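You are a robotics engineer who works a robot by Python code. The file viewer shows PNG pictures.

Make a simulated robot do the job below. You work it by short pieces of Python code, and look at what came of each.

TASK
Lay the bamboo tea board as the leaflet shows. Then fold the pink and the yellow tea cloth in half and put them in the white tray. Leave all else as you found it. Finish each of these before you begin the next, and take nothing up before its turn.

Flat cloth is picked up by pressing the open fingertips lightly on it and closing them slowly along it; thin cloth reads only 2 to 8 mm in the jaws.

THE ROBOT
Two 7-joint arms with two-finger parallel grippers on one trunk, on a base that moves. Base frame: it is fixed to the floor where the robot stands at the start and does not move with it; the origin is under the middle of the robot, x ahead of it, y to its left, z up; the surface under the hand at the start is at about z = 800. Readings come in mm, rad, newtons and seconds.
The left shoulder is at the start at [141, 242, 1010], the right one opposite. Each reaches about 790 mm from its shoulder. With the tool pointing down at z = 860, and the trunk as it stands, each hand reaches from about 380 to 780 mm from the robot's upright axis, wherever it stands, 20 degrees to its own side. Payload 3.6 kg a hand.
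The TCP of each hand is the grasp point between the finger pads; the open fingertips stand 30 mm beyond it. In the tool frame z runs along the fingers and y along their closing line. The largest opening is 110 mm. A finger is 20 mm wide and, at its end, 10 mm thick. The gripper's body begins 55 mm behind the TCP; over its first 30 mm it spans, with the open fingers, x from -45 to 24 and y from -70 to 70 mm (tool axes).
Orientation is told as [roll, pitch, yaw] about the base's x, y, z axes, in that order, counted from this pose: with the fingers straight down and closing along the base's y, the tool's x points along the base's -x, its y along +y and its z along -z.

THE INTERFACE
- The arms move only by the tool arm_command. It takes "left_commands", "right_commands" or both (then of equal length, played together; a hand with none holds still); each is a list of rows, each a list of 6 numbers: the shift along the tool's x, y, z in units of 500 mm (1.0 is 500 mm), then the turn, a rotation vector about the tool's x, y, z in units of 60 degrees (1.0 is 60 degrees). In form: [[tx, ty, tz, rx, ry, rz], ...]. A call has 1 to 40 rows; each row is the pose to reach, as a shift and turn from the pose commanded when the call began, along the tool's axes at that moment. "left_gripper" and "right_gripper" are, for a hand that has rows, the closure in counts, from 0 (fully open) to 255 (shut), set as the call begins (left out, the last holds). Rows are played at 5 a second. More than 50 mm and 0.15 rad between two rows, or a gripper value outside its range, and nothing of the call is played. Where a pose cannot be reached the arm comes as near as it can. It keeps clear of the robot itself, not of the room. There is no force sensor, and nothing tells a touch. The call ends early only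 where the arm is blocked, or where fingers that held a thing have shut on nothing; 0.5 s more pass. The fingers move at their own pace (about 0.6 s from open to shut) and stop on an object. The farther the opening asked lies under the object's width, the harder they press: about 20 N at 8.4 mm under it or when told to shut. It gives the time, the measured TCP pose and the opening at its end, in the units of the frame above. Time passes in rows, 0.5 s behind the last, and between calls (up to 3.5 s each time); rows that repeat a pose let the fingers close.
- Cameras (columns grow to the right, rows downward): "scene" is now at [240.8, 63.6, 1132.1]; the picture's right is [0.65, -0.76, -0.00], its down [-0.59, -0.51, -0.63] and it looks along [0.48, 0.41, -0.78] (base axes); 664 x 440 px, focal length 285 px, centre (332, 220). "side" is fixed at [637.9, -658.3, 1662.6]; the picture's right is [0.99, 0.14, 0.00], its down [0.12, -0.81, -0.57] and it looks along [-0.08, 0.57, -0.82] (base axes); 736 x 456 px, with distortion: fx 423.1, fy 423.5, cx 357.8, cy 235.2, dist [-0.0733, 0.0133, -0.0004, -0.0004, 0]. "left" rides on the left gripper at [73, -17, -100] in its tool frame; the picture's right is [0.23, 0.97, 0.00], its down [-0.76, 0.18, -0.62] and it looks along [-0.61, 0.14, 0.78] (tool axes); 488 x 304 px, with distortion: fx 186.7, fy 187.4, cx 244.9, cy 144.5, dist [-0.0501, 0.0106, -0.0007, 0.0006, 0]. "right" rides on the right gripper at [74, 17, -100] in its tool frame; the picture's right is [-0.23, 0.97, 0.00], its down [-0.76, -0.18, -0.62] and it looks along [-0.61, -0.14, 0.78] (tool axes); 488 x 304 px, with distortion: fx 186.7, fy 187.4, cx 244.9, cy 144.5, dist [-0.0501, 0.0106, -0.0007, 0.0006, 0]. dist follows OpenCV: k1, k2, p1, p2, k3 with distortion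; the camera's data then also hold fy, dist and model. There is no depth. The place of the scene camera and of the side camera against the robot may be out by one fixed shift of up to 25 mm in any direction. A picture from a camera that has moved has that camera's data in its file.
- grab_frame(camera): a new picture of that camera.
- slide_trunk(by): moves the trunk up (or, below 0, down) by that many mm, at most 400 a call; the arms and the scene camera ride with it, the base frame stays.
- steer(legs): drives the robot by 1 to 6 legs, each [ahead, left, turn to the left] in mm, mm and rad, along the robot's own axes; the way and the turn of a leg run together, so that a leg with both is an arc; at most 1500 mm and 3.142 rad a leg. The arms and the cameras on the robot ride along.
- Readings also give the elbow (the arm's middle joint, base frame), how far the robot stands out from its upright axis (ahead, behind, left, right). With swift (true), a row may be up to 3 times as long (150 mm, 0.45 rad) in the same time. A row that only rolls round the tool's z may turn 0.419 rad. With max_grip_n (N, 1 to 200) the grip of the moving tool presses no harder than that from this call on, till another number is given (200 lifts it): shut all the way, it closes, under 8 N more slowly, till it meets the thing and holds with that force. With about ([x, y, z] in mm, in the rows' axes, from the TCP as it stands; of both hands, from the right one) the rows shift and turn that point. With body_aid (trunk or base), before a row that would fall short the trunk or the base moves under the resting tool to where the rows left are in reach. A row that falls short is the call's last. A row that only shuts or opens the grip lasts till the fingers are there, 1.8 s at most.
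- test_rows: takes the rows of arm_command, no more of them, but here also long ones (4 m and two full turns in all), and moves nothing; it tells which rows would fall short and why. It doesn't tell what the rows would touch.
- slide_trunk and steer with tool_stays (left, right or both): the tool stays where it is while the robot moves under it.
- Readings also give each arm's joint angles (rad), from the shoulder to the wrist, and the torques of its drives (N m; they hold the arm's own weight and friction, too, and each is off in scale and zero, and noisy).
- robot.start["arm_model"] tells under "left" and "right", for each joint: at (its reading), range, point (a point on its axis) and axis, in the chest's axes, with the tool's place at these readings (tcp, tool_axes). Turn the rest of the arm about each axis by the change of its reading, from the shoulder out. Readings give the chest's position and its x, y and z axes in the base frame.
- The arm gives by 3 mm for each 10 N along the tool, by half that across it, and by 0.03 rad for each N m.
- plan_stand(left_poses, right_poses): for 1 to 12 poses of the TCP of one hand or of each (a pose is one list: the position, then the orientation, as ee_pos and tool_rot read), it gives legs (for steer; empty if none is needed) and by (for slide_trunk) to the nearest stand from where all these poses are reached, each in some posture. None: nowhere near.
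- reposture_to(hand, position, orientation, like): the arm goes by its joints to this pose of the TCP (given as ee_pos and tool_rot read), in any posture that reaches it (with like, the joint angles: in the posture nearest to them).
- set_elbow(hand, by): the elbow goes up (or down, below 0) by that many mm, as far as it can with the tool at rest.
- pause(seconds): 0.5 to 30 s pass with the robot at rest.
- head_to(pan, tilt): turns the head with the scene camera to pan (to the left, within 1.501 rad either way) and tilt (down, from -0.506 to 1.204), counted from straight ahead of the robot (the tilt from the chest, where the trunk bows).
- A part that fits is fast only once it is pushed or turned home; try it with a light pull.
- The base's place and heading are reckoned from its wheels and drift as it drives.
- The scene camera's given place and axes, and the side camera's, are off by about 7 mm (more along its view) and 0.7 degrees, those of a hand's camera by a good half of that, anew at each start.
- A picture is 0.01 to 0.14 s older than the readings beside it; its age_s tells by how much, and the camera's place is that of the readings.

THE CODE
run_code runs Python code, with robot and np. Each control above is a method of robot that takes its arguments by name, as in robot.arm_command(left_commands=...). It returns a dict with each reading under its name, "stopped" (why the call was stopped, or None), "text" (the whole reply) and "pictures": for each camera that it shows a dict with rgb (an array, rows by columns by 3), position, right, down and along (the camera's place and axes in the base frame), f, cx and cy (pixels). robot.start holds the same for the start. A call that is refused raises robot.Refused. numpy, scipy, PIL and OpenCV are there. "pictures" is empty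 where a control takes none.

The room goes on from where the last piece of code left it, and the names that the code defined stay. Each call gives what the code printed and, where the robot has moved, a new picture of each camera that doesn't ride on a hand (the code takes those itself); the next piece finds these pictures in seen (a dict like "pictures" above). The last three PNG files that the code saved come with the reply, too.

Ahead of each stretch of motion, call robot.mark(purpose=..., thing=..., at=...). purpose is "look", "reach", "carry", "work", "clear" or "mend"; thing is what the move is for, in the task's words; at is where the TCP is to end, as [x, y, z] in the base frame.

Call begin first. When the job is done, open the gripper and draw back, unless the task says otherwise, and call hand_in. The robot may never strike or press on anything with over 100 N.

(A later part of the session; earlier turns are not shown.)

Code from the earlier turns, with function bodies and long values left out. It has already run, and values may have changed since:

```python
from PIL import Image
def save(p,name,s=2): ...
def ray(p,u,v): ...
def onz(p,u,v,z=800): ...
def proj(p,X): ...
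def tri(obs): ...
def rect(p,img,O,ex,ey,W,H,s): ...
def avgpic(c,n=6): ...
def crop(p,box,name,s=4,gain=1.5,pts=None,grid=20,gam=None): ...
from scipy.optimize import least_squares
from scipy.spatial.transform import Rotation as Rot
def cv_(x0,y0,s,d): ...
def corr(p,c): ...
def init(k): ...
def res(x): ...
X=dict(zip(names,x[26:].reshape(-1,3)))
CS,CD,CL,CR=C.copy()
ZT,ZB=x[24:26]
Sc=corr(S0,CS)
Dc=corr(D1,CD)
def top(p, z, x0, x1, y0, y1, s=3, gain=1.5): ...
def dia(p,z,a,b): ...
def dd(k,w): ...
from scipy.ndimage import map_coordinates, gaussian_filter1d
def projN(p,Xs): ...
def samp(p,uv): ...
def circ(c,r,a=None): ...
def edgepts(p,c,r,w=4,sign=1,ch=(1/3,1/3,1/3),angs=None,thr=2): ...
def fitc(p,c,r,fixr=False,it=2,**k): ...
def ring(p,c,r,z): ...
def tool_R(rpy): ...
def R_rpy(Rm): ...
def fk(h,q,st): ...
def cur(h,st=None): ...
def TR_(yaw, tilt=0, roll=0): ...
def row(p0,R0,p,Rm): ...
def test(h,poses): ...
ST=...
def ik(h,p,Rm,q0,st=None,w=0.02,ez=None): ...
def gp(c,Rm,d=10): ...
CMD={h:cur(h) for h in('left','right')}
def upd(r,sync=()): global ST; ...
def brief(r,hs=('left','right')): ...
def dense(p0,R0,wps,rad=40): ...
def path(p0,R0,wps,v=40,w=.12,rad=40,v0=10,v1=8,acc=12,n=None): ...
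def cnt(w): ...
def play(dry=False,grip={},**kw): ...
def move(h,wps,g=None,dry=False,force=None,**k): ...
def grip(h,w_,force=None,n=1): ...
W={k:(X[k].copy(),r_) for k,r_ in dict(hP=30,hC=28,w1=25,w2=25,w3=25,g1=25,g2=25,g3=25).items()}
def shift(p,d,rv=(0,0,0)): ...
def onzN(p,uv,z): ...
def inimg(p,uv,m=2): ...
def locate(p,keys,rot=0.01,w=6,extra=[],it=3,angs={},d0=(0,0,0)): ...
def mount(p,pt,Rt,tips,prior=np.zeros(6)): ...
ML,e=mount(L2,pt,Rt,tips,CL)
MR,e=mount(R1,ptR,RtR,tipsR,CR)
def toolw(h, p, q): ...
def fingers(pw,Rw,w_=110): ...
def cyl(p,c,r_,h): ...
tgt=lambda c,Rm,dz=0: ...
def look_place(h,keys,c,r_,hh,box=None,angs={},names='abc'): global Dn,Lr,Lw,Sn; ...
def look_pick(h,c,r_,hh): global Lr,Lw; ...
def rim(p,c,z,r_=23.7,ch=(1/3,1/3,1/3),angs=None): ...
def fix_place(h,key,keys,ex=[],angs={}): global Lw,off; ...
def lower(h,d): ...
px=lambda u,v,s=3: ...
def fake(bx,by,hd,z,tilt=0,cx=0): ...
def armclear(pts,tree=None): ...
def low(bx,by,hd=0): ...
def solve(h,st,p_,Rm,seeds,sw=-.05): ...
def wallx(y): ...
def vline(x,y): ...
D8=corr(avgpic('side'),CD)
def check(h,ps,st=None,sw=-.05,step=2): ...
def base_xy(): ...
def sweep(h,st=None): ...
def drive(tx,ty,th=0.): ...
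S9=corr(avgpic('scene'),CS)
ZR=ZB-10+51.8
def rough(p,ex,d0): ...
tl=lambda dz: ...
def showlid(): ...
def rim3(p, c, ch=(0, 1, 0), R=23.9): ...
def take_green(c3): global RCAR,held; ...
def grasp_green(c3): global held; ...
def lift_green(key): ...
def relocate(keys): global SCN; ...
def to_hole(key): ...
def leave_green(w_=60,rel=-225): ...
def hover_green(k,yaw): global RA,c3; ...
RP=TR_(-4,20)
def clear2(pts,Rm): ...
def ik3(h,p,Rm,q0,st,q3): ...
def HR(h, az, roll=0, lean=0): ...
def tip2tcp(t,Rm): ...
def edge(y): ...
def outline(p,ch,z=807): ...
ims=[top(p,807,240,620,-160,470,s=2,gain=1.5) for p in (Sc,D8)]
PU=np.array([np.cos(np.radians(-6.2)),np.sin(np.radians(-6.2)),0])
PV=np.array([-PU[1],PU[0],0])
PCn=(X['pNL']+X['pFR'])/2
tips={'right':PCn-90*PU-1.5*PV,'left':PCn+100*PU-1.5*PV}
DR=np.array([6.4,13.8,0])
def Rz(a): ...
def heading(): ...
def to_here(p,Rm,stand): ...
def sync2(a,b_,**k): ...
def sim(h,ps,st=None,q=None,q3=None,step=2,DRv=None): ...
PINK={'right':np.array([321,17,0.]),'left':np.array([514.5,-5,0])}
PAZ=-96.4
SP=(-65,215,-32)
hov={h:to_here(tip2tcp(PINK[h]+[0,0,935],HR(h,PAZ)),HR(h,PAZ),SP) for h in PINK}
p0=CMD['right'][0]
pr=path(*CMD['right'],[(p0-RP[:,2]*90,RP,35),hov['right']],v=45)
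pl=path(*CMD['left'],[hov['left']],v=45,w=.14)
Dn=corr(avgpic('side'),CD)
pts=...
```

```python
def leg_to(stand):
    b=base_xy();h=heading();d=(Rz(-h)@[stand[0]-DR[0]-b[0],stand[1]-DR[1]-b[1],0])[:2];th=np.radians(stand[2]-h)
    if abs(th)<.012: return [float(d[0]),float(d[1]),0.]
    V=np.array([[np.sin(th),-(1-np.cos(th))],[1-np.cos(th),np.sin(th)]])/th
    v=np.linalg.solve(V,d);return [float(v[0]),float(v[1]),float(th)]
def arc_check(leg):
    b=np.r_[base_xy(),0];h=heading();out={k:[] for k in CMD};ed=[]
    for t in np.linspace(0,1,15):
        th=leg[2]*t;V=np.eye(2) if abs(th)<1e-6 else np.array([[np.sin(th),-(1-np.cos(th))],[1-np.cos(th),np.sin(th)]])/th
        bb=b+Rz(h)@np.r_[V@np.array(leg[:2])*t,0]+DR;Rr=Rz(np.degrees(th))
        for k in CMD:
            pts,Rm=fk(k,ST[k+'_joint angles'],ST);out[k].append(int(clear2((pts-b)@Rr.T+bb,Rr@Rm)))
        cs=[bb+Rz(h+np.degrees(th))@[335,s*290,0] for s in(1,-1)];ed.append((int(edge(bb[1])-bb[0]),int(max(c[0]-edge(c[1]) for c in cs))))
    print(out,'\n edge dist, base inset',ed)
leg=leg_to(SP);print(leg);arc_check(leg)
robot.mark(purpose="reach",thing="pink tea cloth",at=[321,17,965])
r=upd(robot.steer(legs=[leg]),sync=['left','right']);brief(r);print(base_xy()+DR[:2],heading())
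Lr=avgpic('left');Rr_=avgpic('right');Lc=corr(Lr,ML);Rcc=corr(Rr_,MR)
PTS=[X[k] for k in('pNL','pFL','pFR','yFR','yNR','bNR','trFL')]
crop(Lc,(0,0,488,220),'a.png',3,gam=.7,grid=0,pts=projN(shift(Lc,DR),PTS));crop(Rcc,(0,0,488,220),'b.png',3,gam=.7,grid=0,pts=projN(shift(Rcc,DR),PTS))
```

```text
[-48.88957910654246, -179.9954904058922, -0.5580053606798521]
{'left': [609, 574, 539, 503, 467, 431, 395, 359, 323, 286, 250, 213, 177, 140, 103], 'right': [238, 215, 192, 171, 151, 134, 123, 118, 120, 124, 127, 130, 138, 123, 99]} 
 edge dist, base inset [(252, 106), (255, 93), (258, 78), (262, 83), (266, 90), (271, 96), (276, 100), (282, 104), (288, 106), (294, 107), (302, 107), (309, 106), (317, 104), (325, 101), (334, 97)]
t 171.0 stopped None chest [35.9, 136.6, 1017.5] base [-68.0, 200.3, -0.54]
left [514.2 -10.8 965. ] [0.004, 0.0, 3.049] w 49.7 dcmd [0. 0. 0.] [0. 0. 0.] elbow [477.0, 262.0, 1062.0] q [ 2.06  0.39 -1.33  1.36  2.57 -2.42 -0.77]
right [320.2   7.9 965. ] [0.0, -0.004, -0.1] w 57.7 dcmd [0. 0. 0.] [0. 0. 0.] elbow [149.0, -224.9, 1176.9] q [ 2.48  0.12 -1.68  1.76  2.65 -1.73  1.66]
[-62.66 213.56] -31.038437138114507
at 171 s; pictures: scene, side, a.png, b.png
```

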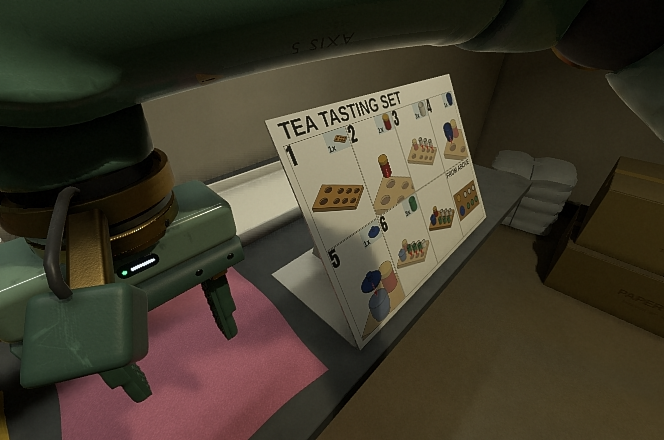

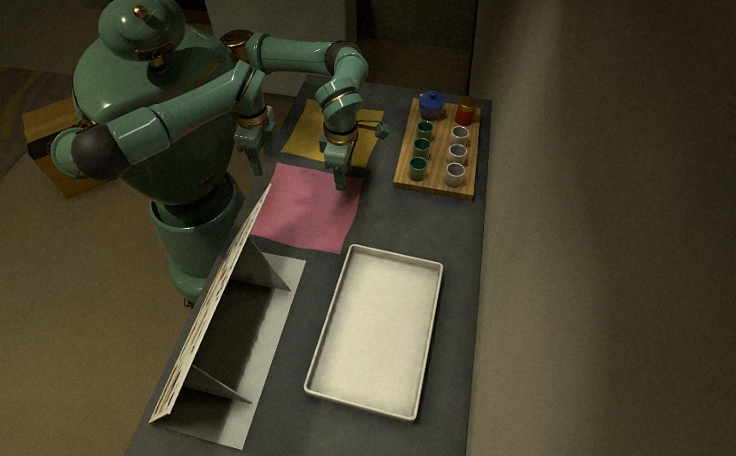

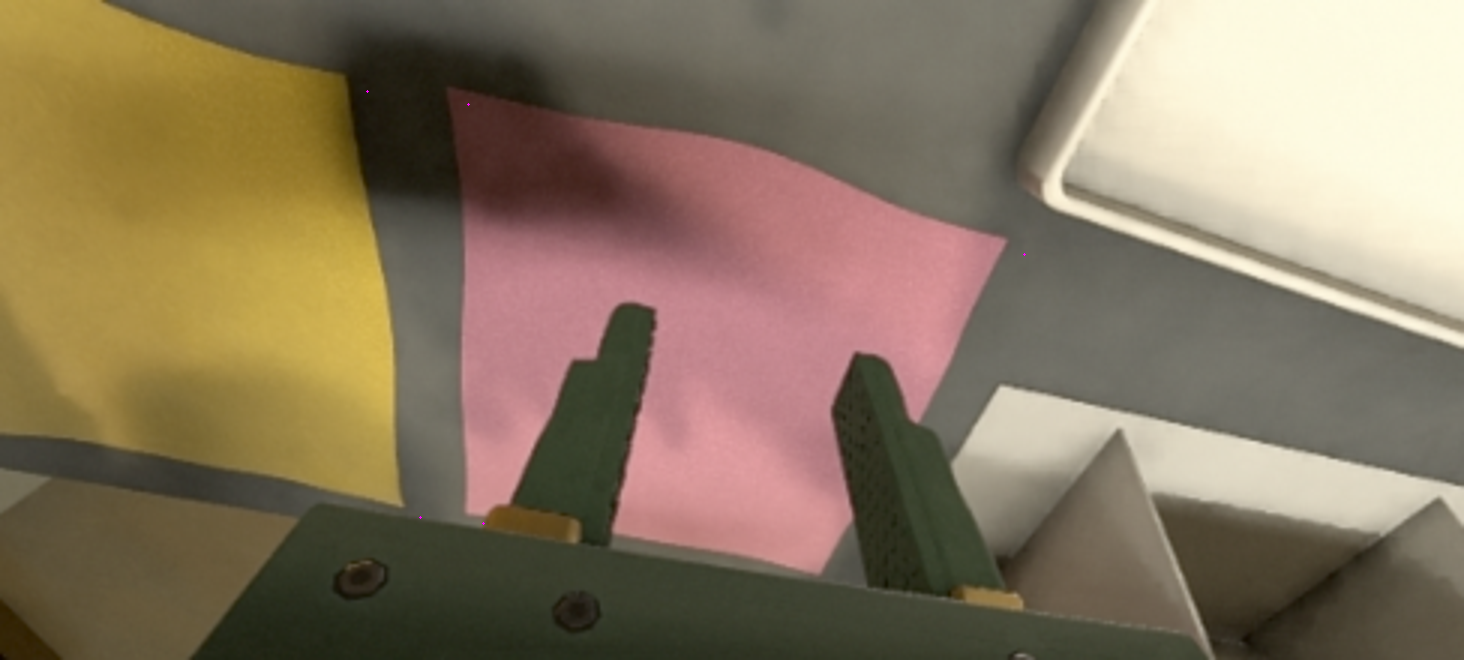

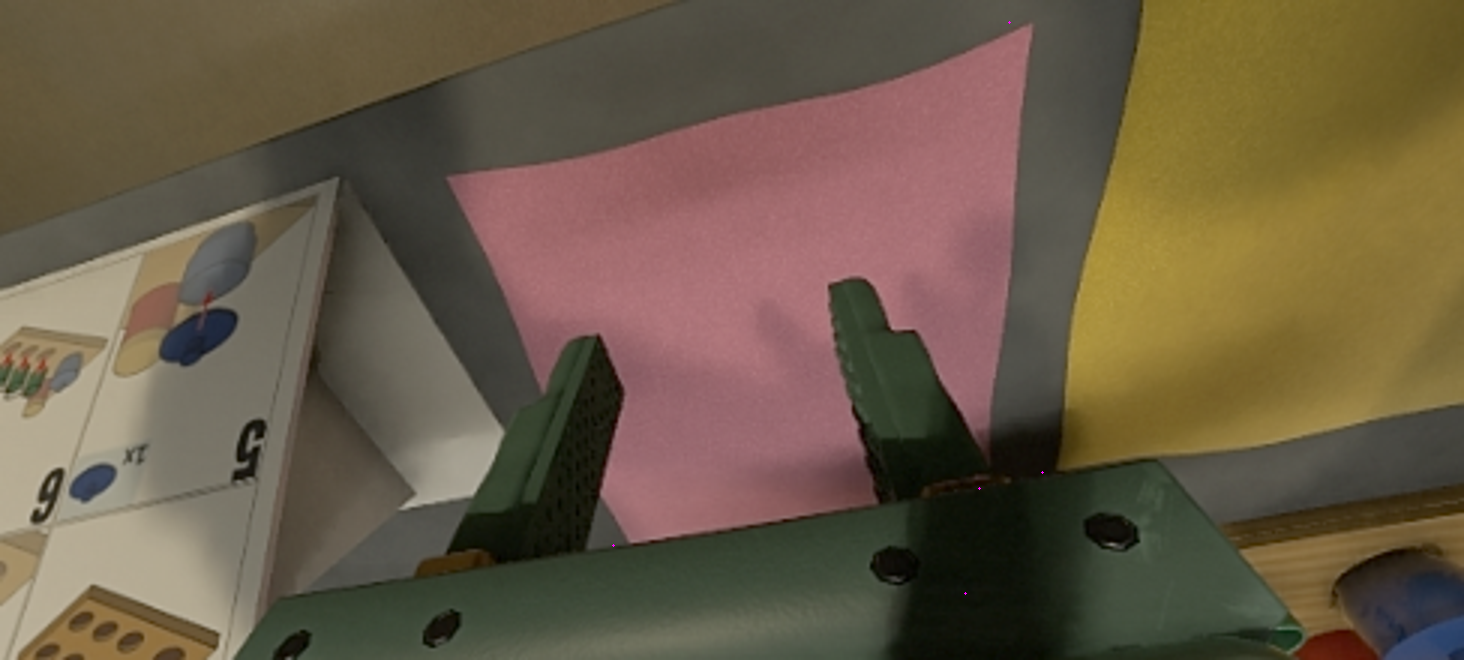

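```python
def locpts(p,ex,d0,rot=.008):
    s=least_squares(lambda v:np.r_[np.concatenate([(proj(shift(p,v[:3],v[3:]),Xw)-uv)/.5 for Xw,uv in ex]),(v[:3]-d0)/[30,30,4],v[3:]/rot],np.r_[d0,0,0,0].astype(float))
    print('  loc',s.x[:3],np.degrees(s.x[3:]),'res',np.abs(s.fun[:2*len(ex)]).max().round(1));return shift(p,s.x[:3],s.x[3:])
Lw=locpts(Lc,[(X['pFL'],px(447,88)),(X['pFR'],px(1007,239)),(X['yFR'],px(347,75)),(X['yNR'],px(403,504))],[0,5,3])
OFF={'left':toolw('left',Lr,Lw)[0]-cur('left')[0]}
S14=corr(avgpic('scene'),CS)
pNR=onz(Lw,*px(820,574),807);print('pNR from left?',pNR)
for z in(807,804): a=onz(Rcc,*px(1032,23),z);b=onz(Rcc,*px(447,177),z);print(z,a,b,np.linalg.norm(a-b),onz(Rcc,*px(1059,470),z),onz(Rcc,*px(339,178),z-1.5))
Rw_=locpts(Rcc,[(X['pNL'],px(1032,23)),(X['yFR'],px(1059,470)),(np.array([273.6,-102.4,807]),px(447,177))],[0,5,3])
OFF['right']=toolw('right',Rr_,Rw_)[0]-cur('right')[0];print(OFF)
print('leaflet BL',onz(Rw_,*px(339,178),ZT),'TL',tri([(Dc,271,184),(shift(S14,DR),265,120)]))
for h,p_ in(('left',Lw),('right',Rw_)):
    Rm=HR(h,PAZ);c=PINK[h]+[0,0,807]
    crop(p_,(0,0,488,220),'a.png' if h=='left' else 'b.png',3,gam=.7,grid=0,pts=projN(p_,[c+Rm@[x,s*(25+t),0] for x in np.linspace(-10,10,6) for s in(1,-1) for t in(0,10)]))
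```

```text
loc [2.19 3.98 4.22] [ 0.08 -0.    0.15] res 2.1
pNR from left? [ 271.51 -100.7   807.  ]
807 [296.9  139.44 807.  ] [ 272.94 -102.37  807.  ] 242.99482487336186 [543.41 154.32 807.  ] [ 257.   -148.56  805.5 ]
804 [297.43 140.68 804.  ] [ 273.18 -103.97  804.  ] 245.85120089455322 [546.83 155.74 804.  ] [ 257.05 -150.69  802.5 ]
  loc [3.07 4.45 5.65] [-0.19  0.34 -0.38] res 1.0
{'left': array([2.23, 3.92, 4.21]), 'right': array([2.33, 3.68, 5.33])}
leaflet BL [ 257.38 -149.34  805.65] TL (array([ 408.58, -160.13, 1069.65]), [1.0, 1.0])
at 171 s; pictures: a.png, b.png
```

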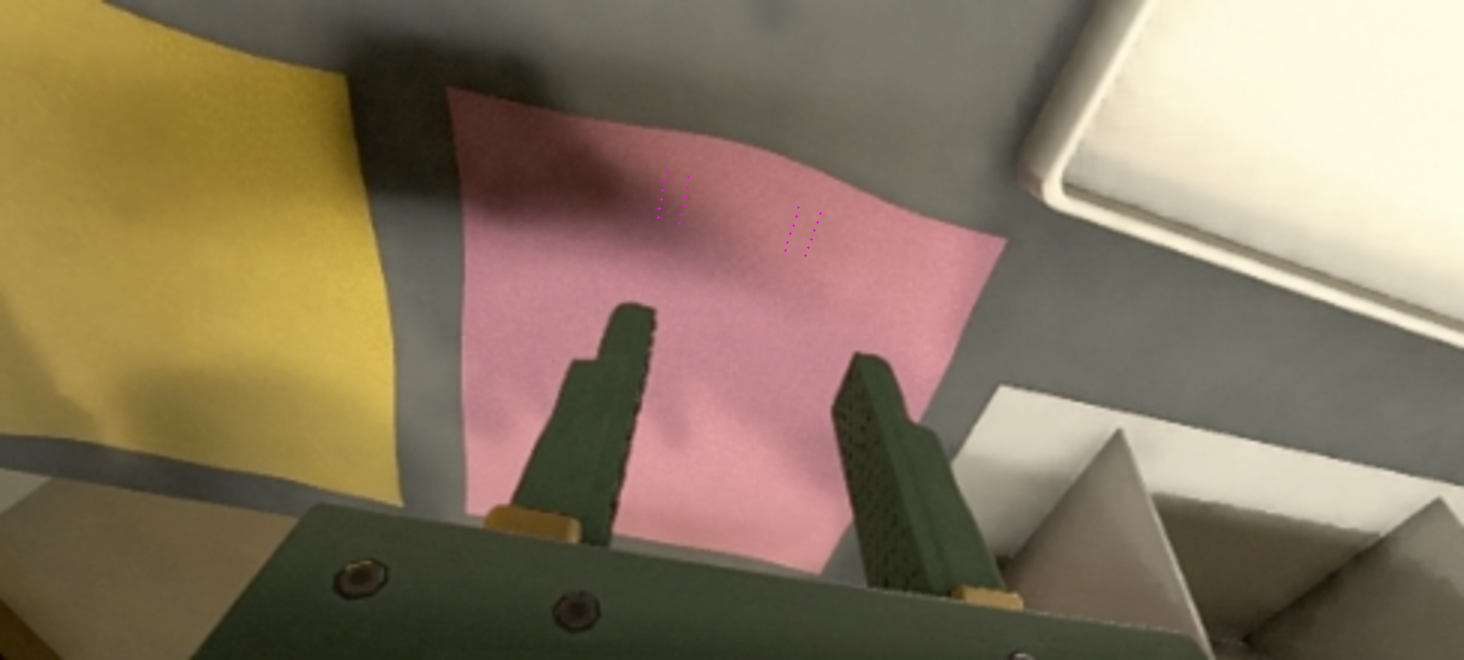

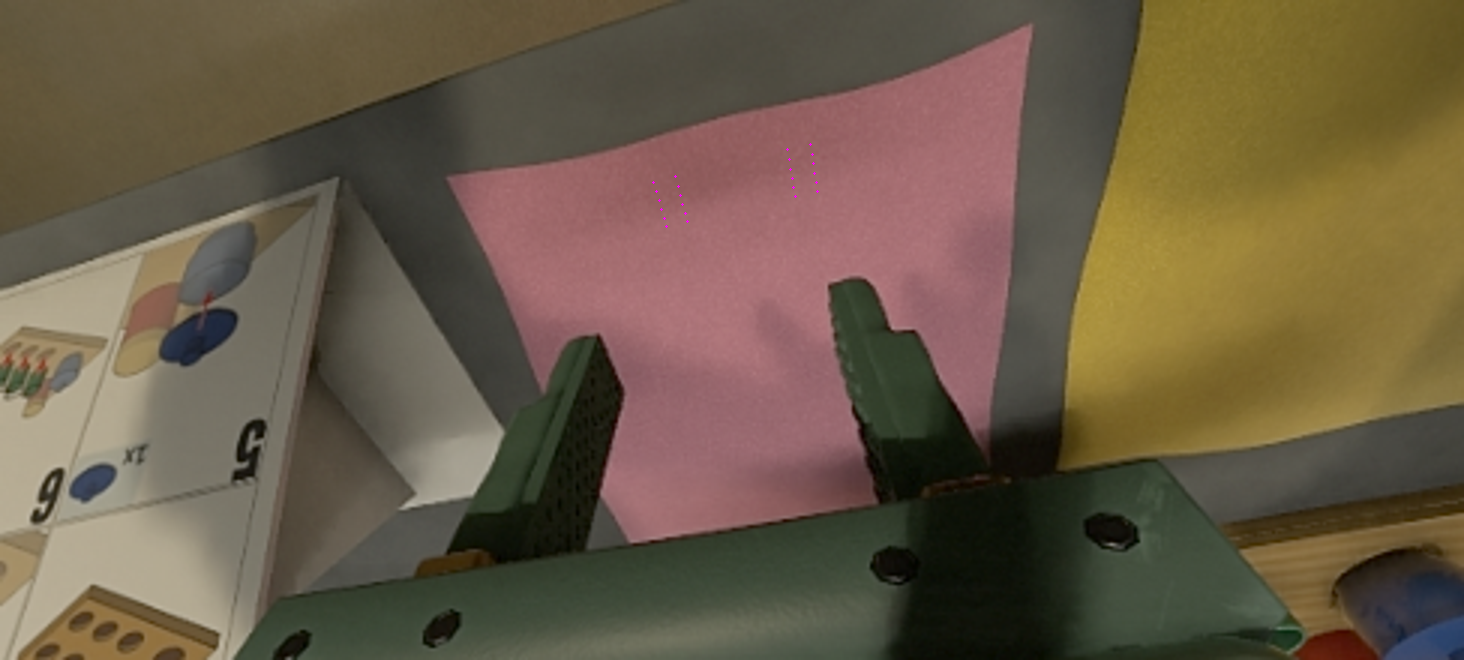

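```python
def force(h,tq0):
    q=np.array(ST[h+'_joint angles']);p0_=fk(h,q,ST)[0][-1]
    J=np.array([(fk(h,q+1e-4*np.eye(7)[i],ST)[0][-1]-p0_)/1e-4/1000 for i in range(7)])
    return -np.linalg.lstsq(J,np.array(ST[h+'_joint torques'])-tq0,rcond=None)[0]
def at(pts,az,z,h): 
    t=np.array(pts[h])-OFF[h];t[2]=z;return (t,HR(h,az))
robot.mark(purpose="reach",thing="pink tea cloth",at=at(PINK,PAZ,832,'right')[0].round().tolist())
pl,pr=sync2([at(PINK,PAZ,880,'left')+(20,),at(PINK,PAZ,838,'left')],[at(PINK,PAZ,880,'right')+(20,),at(PINK,PAZ,838,'right')],v=30,v1=5)
play(left=pl,right=pr,dry=True)
play(left=pl,right=pr,grip={'left':50,'right':50})
TQ={h:np.array(ST[h+'_joint torques']) for h in CMD};DZ={h:cur(h)[0][2]-CMD[h][0][2] for h in CMD}
pl,pr=sync2([at(PINK,PAZ,831.5,'left')],[at(PINK,PAZ,831.5,'right')],v=3,v0=3,v1=2)
play(left=pl,right=pr)
for h in CMD: print(h,force(h,TQ[h]),cur(h)[0][2]-CMD[h][0][2]-DZ[h])
def hands(box=(100,0,400,200),s=3):
    ims=[]
    for h in('left','right'):
        p=avgpic(h,4);a=(255*(p['rgb']/255.)**.7).astype(np.uint8)[box[1]:box[3],box[0]:box[2]]
        ims.append(np.array(Image.fromarray(a).resize((a.shape[1]*s,a.shape[0]*s),Image.BICUBIC)))
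    Image.fromarray(np.hstack(ims)).save('a.png')
hands()
```

```text
6 rows: every row is in reach
t 172.7 stopped None chest [36.0, 137.0, 1017.5] base [-68.0, 200.3, -0.54]
left [512.5  -8.  838.3] [0.002, 0.0, 3.033] w 49.7 dcmd [0.2 0.9 0.3] [-0.1  0.   0.2] elbow [480.9, 274.0, 970.2] q [ 1.74  0.43 -1.26  1.5   2.2  -2.25 -0.88]
right [318.3  14.5 837.5] [0.0, 0.0, -0.106] w 49.7 dcmd [-0.4  1.2 -0.5] [0.  0.  0.3] elbow [184.9, -230.0, 1108.1] q [ 2.25  0.08 -1.83  1.88  2.27 -1.5   1.72]
t 173.5 stopped None chest [35.3, 137.5, 1017.9] base [-67.9, 200.3, -0.54]
left [512.4  -8.4 835.3] [0.005, 0.002, 3.033] w 49.7 dcmd [0.1 0.5 3.8] [-0.3 -0.1  0.2] elbow [480.1, 273.9, 967.1] q [ 1.73  0.43 -1.25  1.5   2.19 -2.24 -0.89]
right [318.4  14.1 833.7] [0.002, -0.002, -0.108] w 49.7 dcmd [-0.3  0.8  2.2] [ 0.1 -0.1  0.2] elbow [185.0, -230.0, 1104.9] q [ 2.24  0.08 -1.83  1.88  2.26 -1.49  1.72]
left [-1.78  4.82  9.18] 3.5
right [2.8  1.67 4.72] 2.7000000000000455
at 174 s; pictures: scene, side, a.png
```

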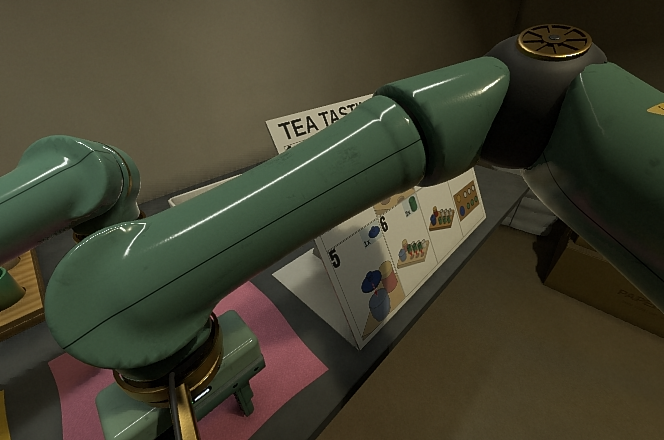

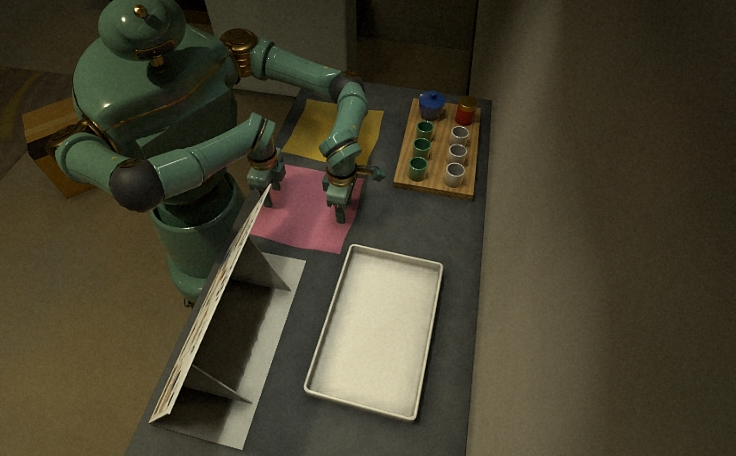

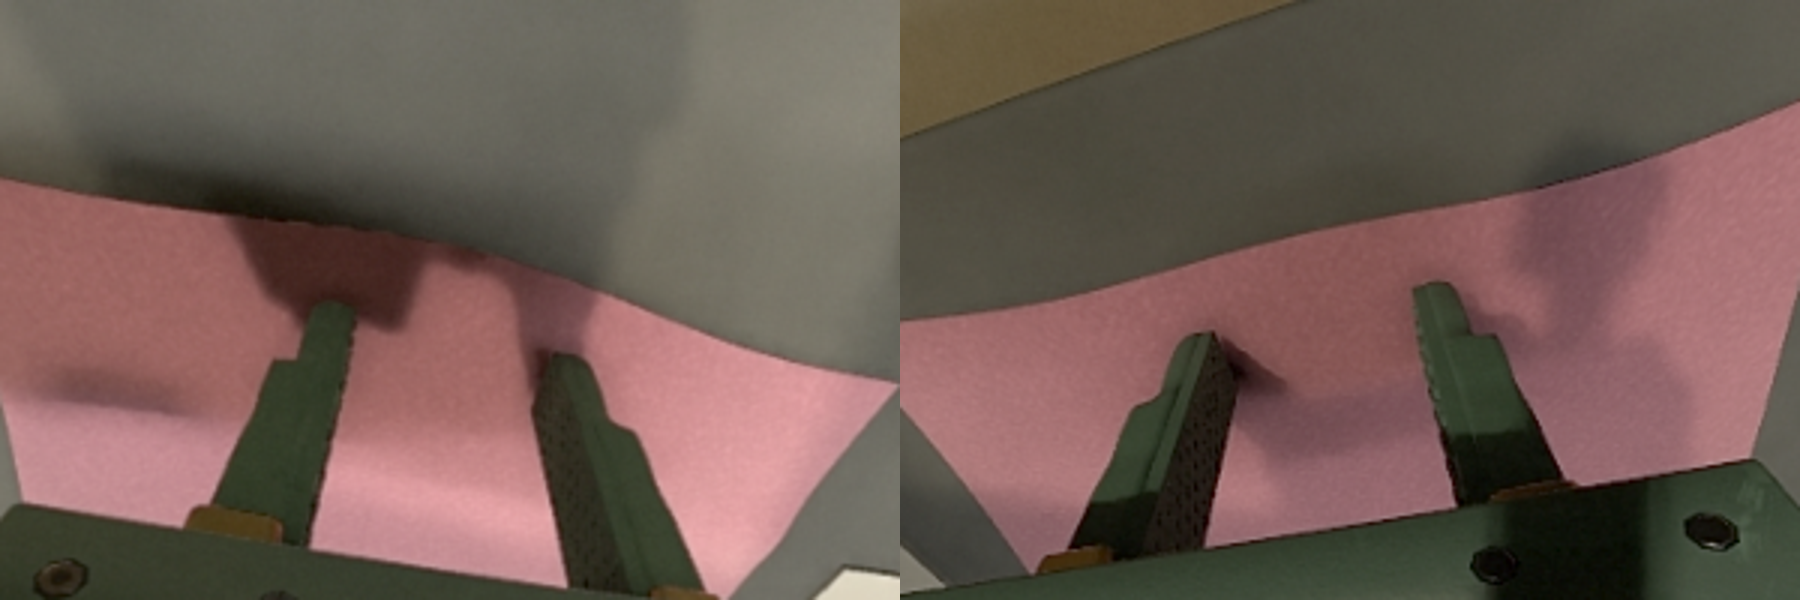

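```python
robot.mark(purpose="work",thing="pink tea cloth",at=CMD['right'][0].round().tolist())
l1=(CMD['left'][0]+[0,0,.8],CMD['left'][1])
r=play(left=[l1]*5,right=[CMD['right']]*5,grip={'left':0,'right':0},max_grip_n=7.5)
for h in CMD: print(h,force(h,TQ[h]))
hands()
Dn=corr(avgpic('side'),CD);crop(Dn,(230,130,400,270),'b.png',7,gam=.7,grid=0)
```

```text
t 178.7 stopped None chest [35.4, 137.3, 1017.6] base [-68.0, 200.3, -0.54]
left [512.1  -8.7 835.3] [0.004, 0.002, 3.032] w 2.4 dcmd [-0.2  0.2  3. ] [-0.2 -0.1  0.1] elbow [480.0, 272.9, 963.9] q [ 1.72  0.43 -1.24  1.5   2.19 -2.27 -0.88]
right [318.7  13.8 833.6] [0.0, 0.0, -0.11] w 2.4 dcmd [0.  0.5 2.1] [0.  0.  0.1] elbow [185.0, -230.0, 1104.9] q [ 2.24  0.08 -1.83  1.87  2.26 -1.49  1.72]
left [-1.07  1.77  5.6 ]
right [ 0.52 -2.03  5.68]
at 179 s; pictures: scene, side, a.png, b.png
```

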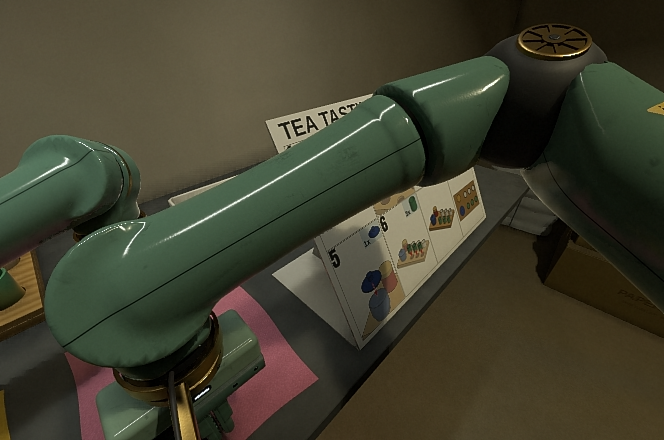

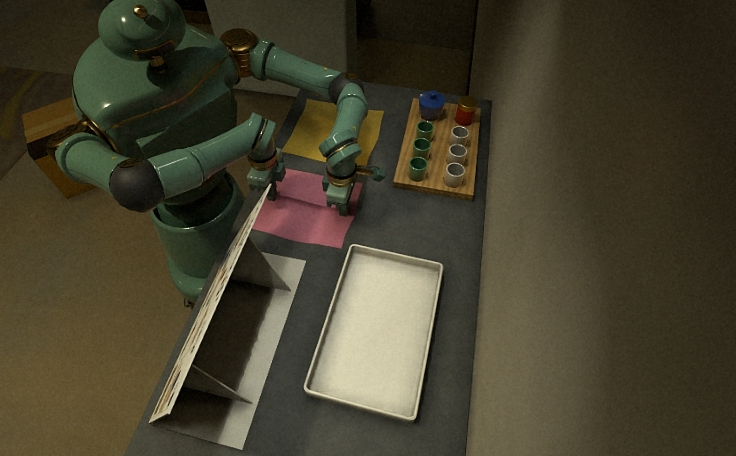

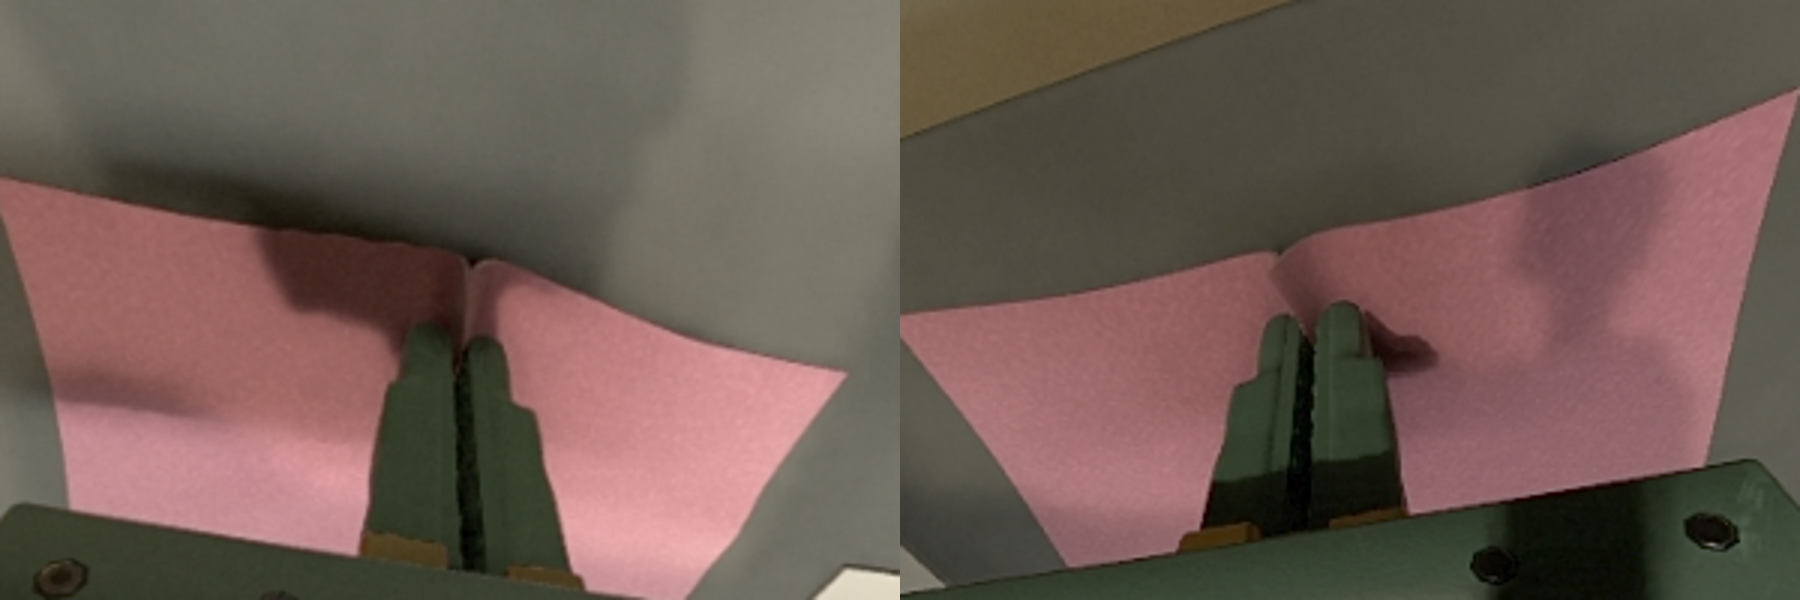

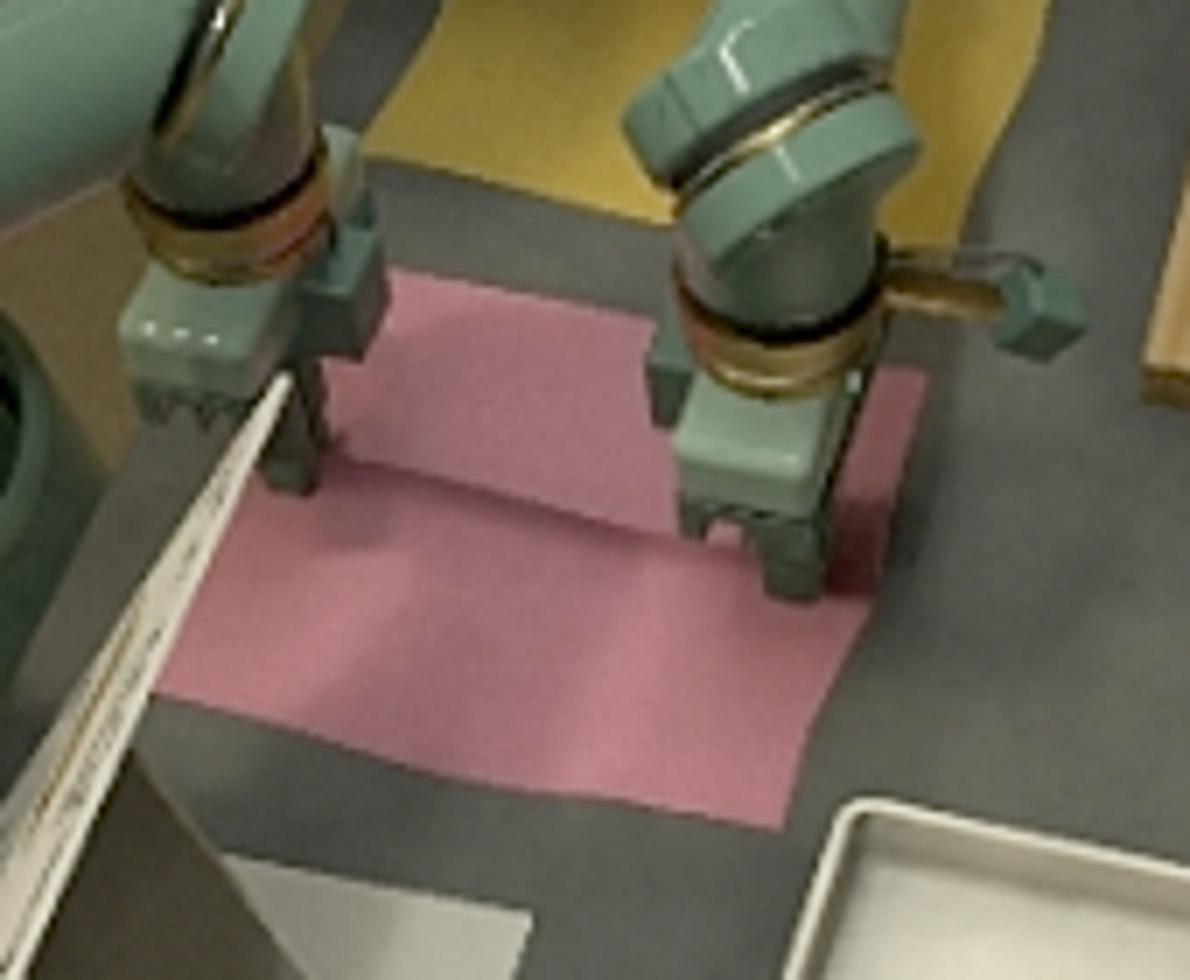

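```python
def pair(c,az,sp,roll=0):
    # c: middle between the fingertips (told frame); returns TCP poses
    o={}
    for h,s in(('left',1),('right',-1)):
        Rm=HR(h,az,roll);o[h]=(tip2tcp(np.array(c,float)+Rz(az)@[0,s*sp/2,0],Rm),Rm)
    return o
def pair_path(keys,v=30,w=.1,**k):
    # keys: list of (x,y,z,az,roll,sp); first is the start
    K=np.array(keys,float)
    u,pos,_=dense(K[0,:3],np.eye(3),[(x[:3],None) for x in K[1:]],k.get('rad',40))
    ex=np.stack([gaussian_filter1d(np.interp(u,range(len(K)),K[:,i]),8,mode='nearest') for i in(3,4,5)],1);ex[0]=K[0,3:];ex[-1]=K[-1,3:]
    dang=np.hypot(np.diff(ex[:,0]),np.diff(ex[:,1]))*np.pi/180
    ds=np.maximum(np.linalg.norm(np.diff(pos,axis=0),axis=1)+np.abs(np.diff(ex[:,0]))*np.pi/180*60,dang*v/w)+1e-9
    s=np.r_[0,np.cumsum(ds)];sm=(s[1:]+s[:-1])/2;acc=k.get('acc',6)
    vel=np.minimum(v,np.minimum(np.sqrt(k.get('v0',6)**2*.5+2*acc*sm),np.sqrt(k.get('v1',5)**2*.5+2*acc*(s[-1]-sm))))
    T=np.r_[0,np.cumsum(ds/vel)];N=int(np.ceil(T[-1]));tt=np.arange(1,N+1)*T[-1]/N
    A=np.c_[pos,ex];rows=np.stack([np.interp(tt,T,A[:,i]) for i in range(6)],1)
    P_=[pair(x[:3],x[3],x[5],x[4]) for x in rows]
    return [p['left'] for p in P_],[p['right'] for p in P_]
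def key_now():
    t={h:CMD[h][0]+30*CMD[h][1][:,2] for h in CMD};d=t['left']-t['right'];az=np.degrees(np.arctan2(d[1],d[0]))-90
    z=CMD['right'][1][:,2]+CMD['left'][1][:,2];roll=np.degrees(np.arctan2(z@(Rz(az)@[1,0,0]),-z[2]))
    return np.r_[(t['left']+t['right'])/2,az,roll,np.linalg.norm(d[:2])]
k0=key_now();print(k0)
k1=k0+[0,0,130,0,0,-3]
pl,pr=pair_path([k0,k1],v=18,v0=4);sim('right',pr);play(left=pl,right=pr,dry=True)
robot.mark(purpose="work",thing="pink tea cloth",at=pr[-1][0].round().tolist())
play(left=pl,right=pr)
hands();Dn=corr(avgpic('side'),CD);crop(Dn,(230,120,400,260),'b.png',7,gam=.7,grid=0)
```

```text
[415.47   2.2  801.9  -96.55   0.   194.87]
right [(84, 0), (101, 0), (106, 0), (106, 0), (107, 0), (108, 0)] 
   end [ 2.62  0.08 -1.83  1.76  2.71 -1.55  1.51] min [ 2.25  0.08 -1.83  1.76  2.27 -1.55  1.51] max [ 2.62  0.08 -1.83  1.87  2.71 -1.49  1.71]
10 rows: every row is in reach
t 181.2 stopped None chest [36.4, 137.1, 1017.6] base [-68.0, 200.3, -0.54]
left [511.5  -8.5 961.6] [0.005, -0.002, 3.032] w 2.4 dcmd [ 0.7  0.2 -0.3] [-0.3  0.1  0.3] elbow [478.0, 266.1, 1060.9] q [ 2.06  0.4  -1.33  1.39  2.57 -2.4  -0.79]
right [320.6  13.7 962. ] [0.002, 0.003, -0.11] w 2.4 dcmd [0.4 0.6 0.1] [0.1 0.2 0.2] elbow [150.9, -218.9, 1180.1] q [ 2.5   0.11 -1.7   1.76  2.66 -1.71  1.66]
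at 183 s; pictures: scene, side, a.png, b.png
```

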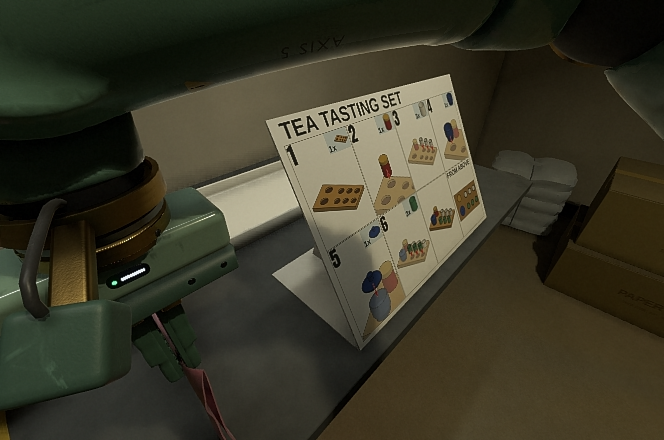

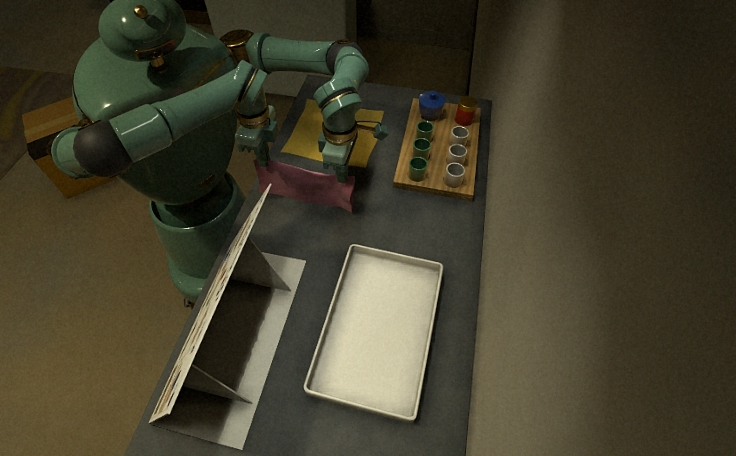

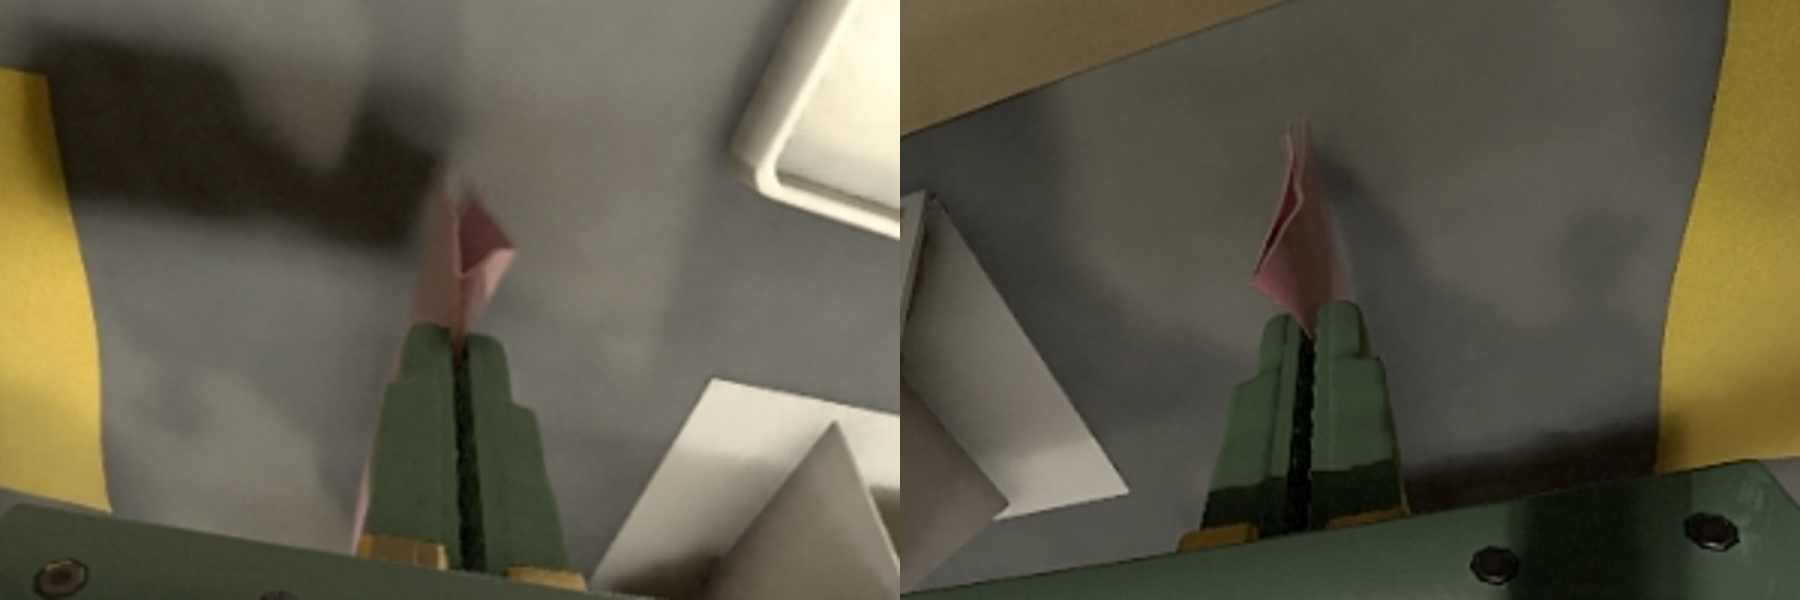

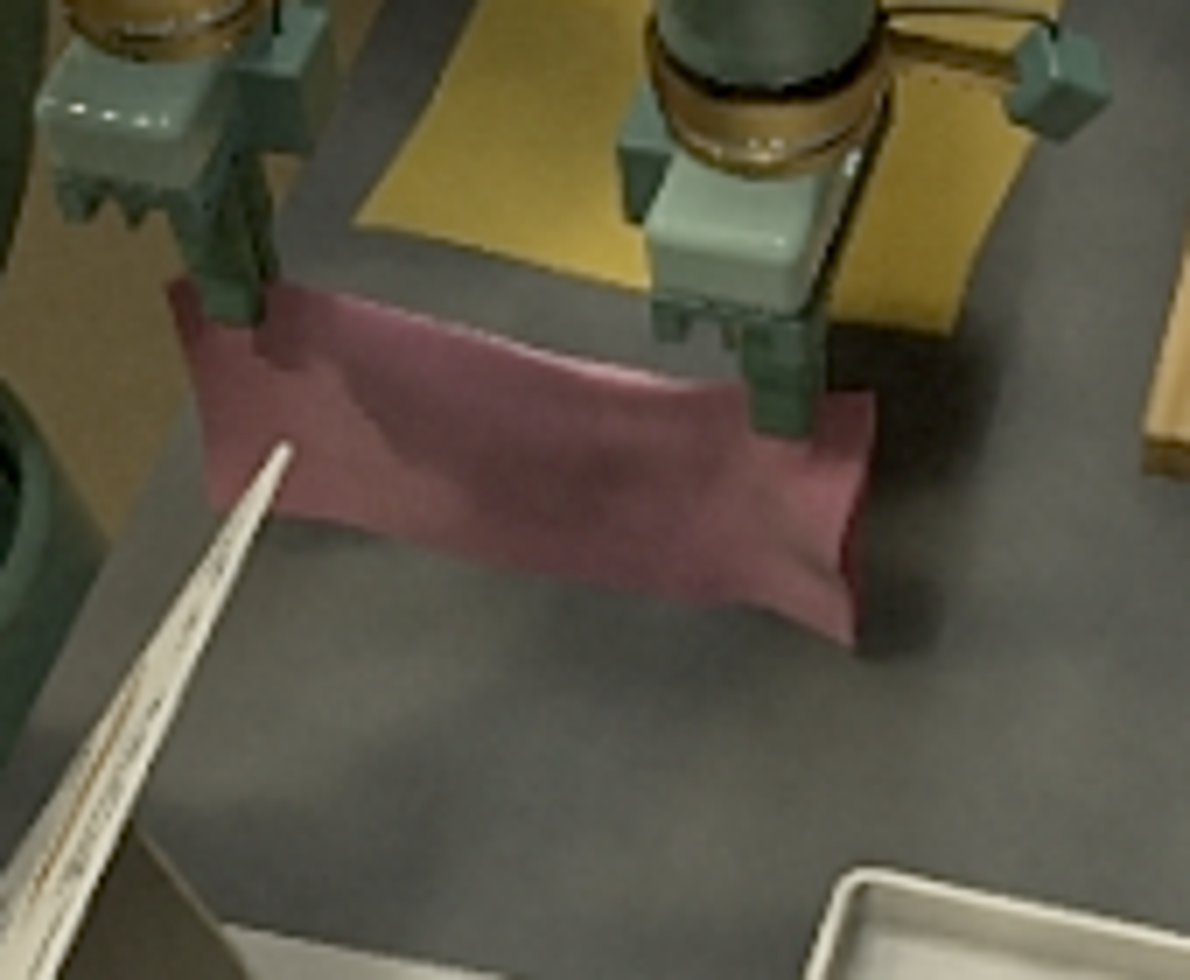

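```python
brief(ST)
print(ST.keys())
```

```text
t 181.2 stopped None chest [36.4, 137.1, 1017.6] base [-68.0, 200.3, -0.54]
left [511.5  -8.5 961.6] [0.005, -0.002, 3.032] w 2.4 dcmd [ 0.7  0.2 -0.3] [-0.3  0.1  0.3] elbow [478.0, 266.1, 1060.9] q [ 2.06  0.4  -1.33  1.39  2.57 -2.4  -0.79]
right [320.6  13.7 962. ] [0.002, 0.003, -0.11] w 2.4 dcmd [0.4 0.6 0.1] [0.1 0.2 0.2] elbow [150.9, -218.9, 1180.1] q [ 2.5   0.11 -1.7   1.76  2.66 -1.71  1.66]
dict_keys(['stopped', 'text', 'time_s', 'left_ee_pos', 'left_tool_rot', 'left_gripper_width', 'left_joint angles', 'left_joint torques', 'left_elbow', 'right_ee_pos', 'right_tool_rot', 'right_gripper_width', 'right_joint angles', 'right_joint torques', 'right_elbow', "left joints allow a turn about the tool's z of", "right joints allow a turn about the tool's z of", 'trunk travel left (down, up)', 'robot x, y, heading', 'stands out', 'chest position', 'chest axes', 'head pan, tilt', 'pictures'])
at 183 s; pictures: none, as the robot has not moved
```

```python
from PIL import Image
ps_=avgpic('side');pc_=avgpic('scene')
Image.fromarray(np.clip(ps_['rgb'],0,255).astype(np.uint8)).resize((1472,912),Image.BICUBIC).save('s.png')
Image.fromarray(np.clip(pc_['rgb'],0,255).astype(np.uint8)).resize((1328,880),Image.BICUBIC).save('c.png')
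hands()
```

```text
at 183 s; pictures: s.png, c.png, a.png
```

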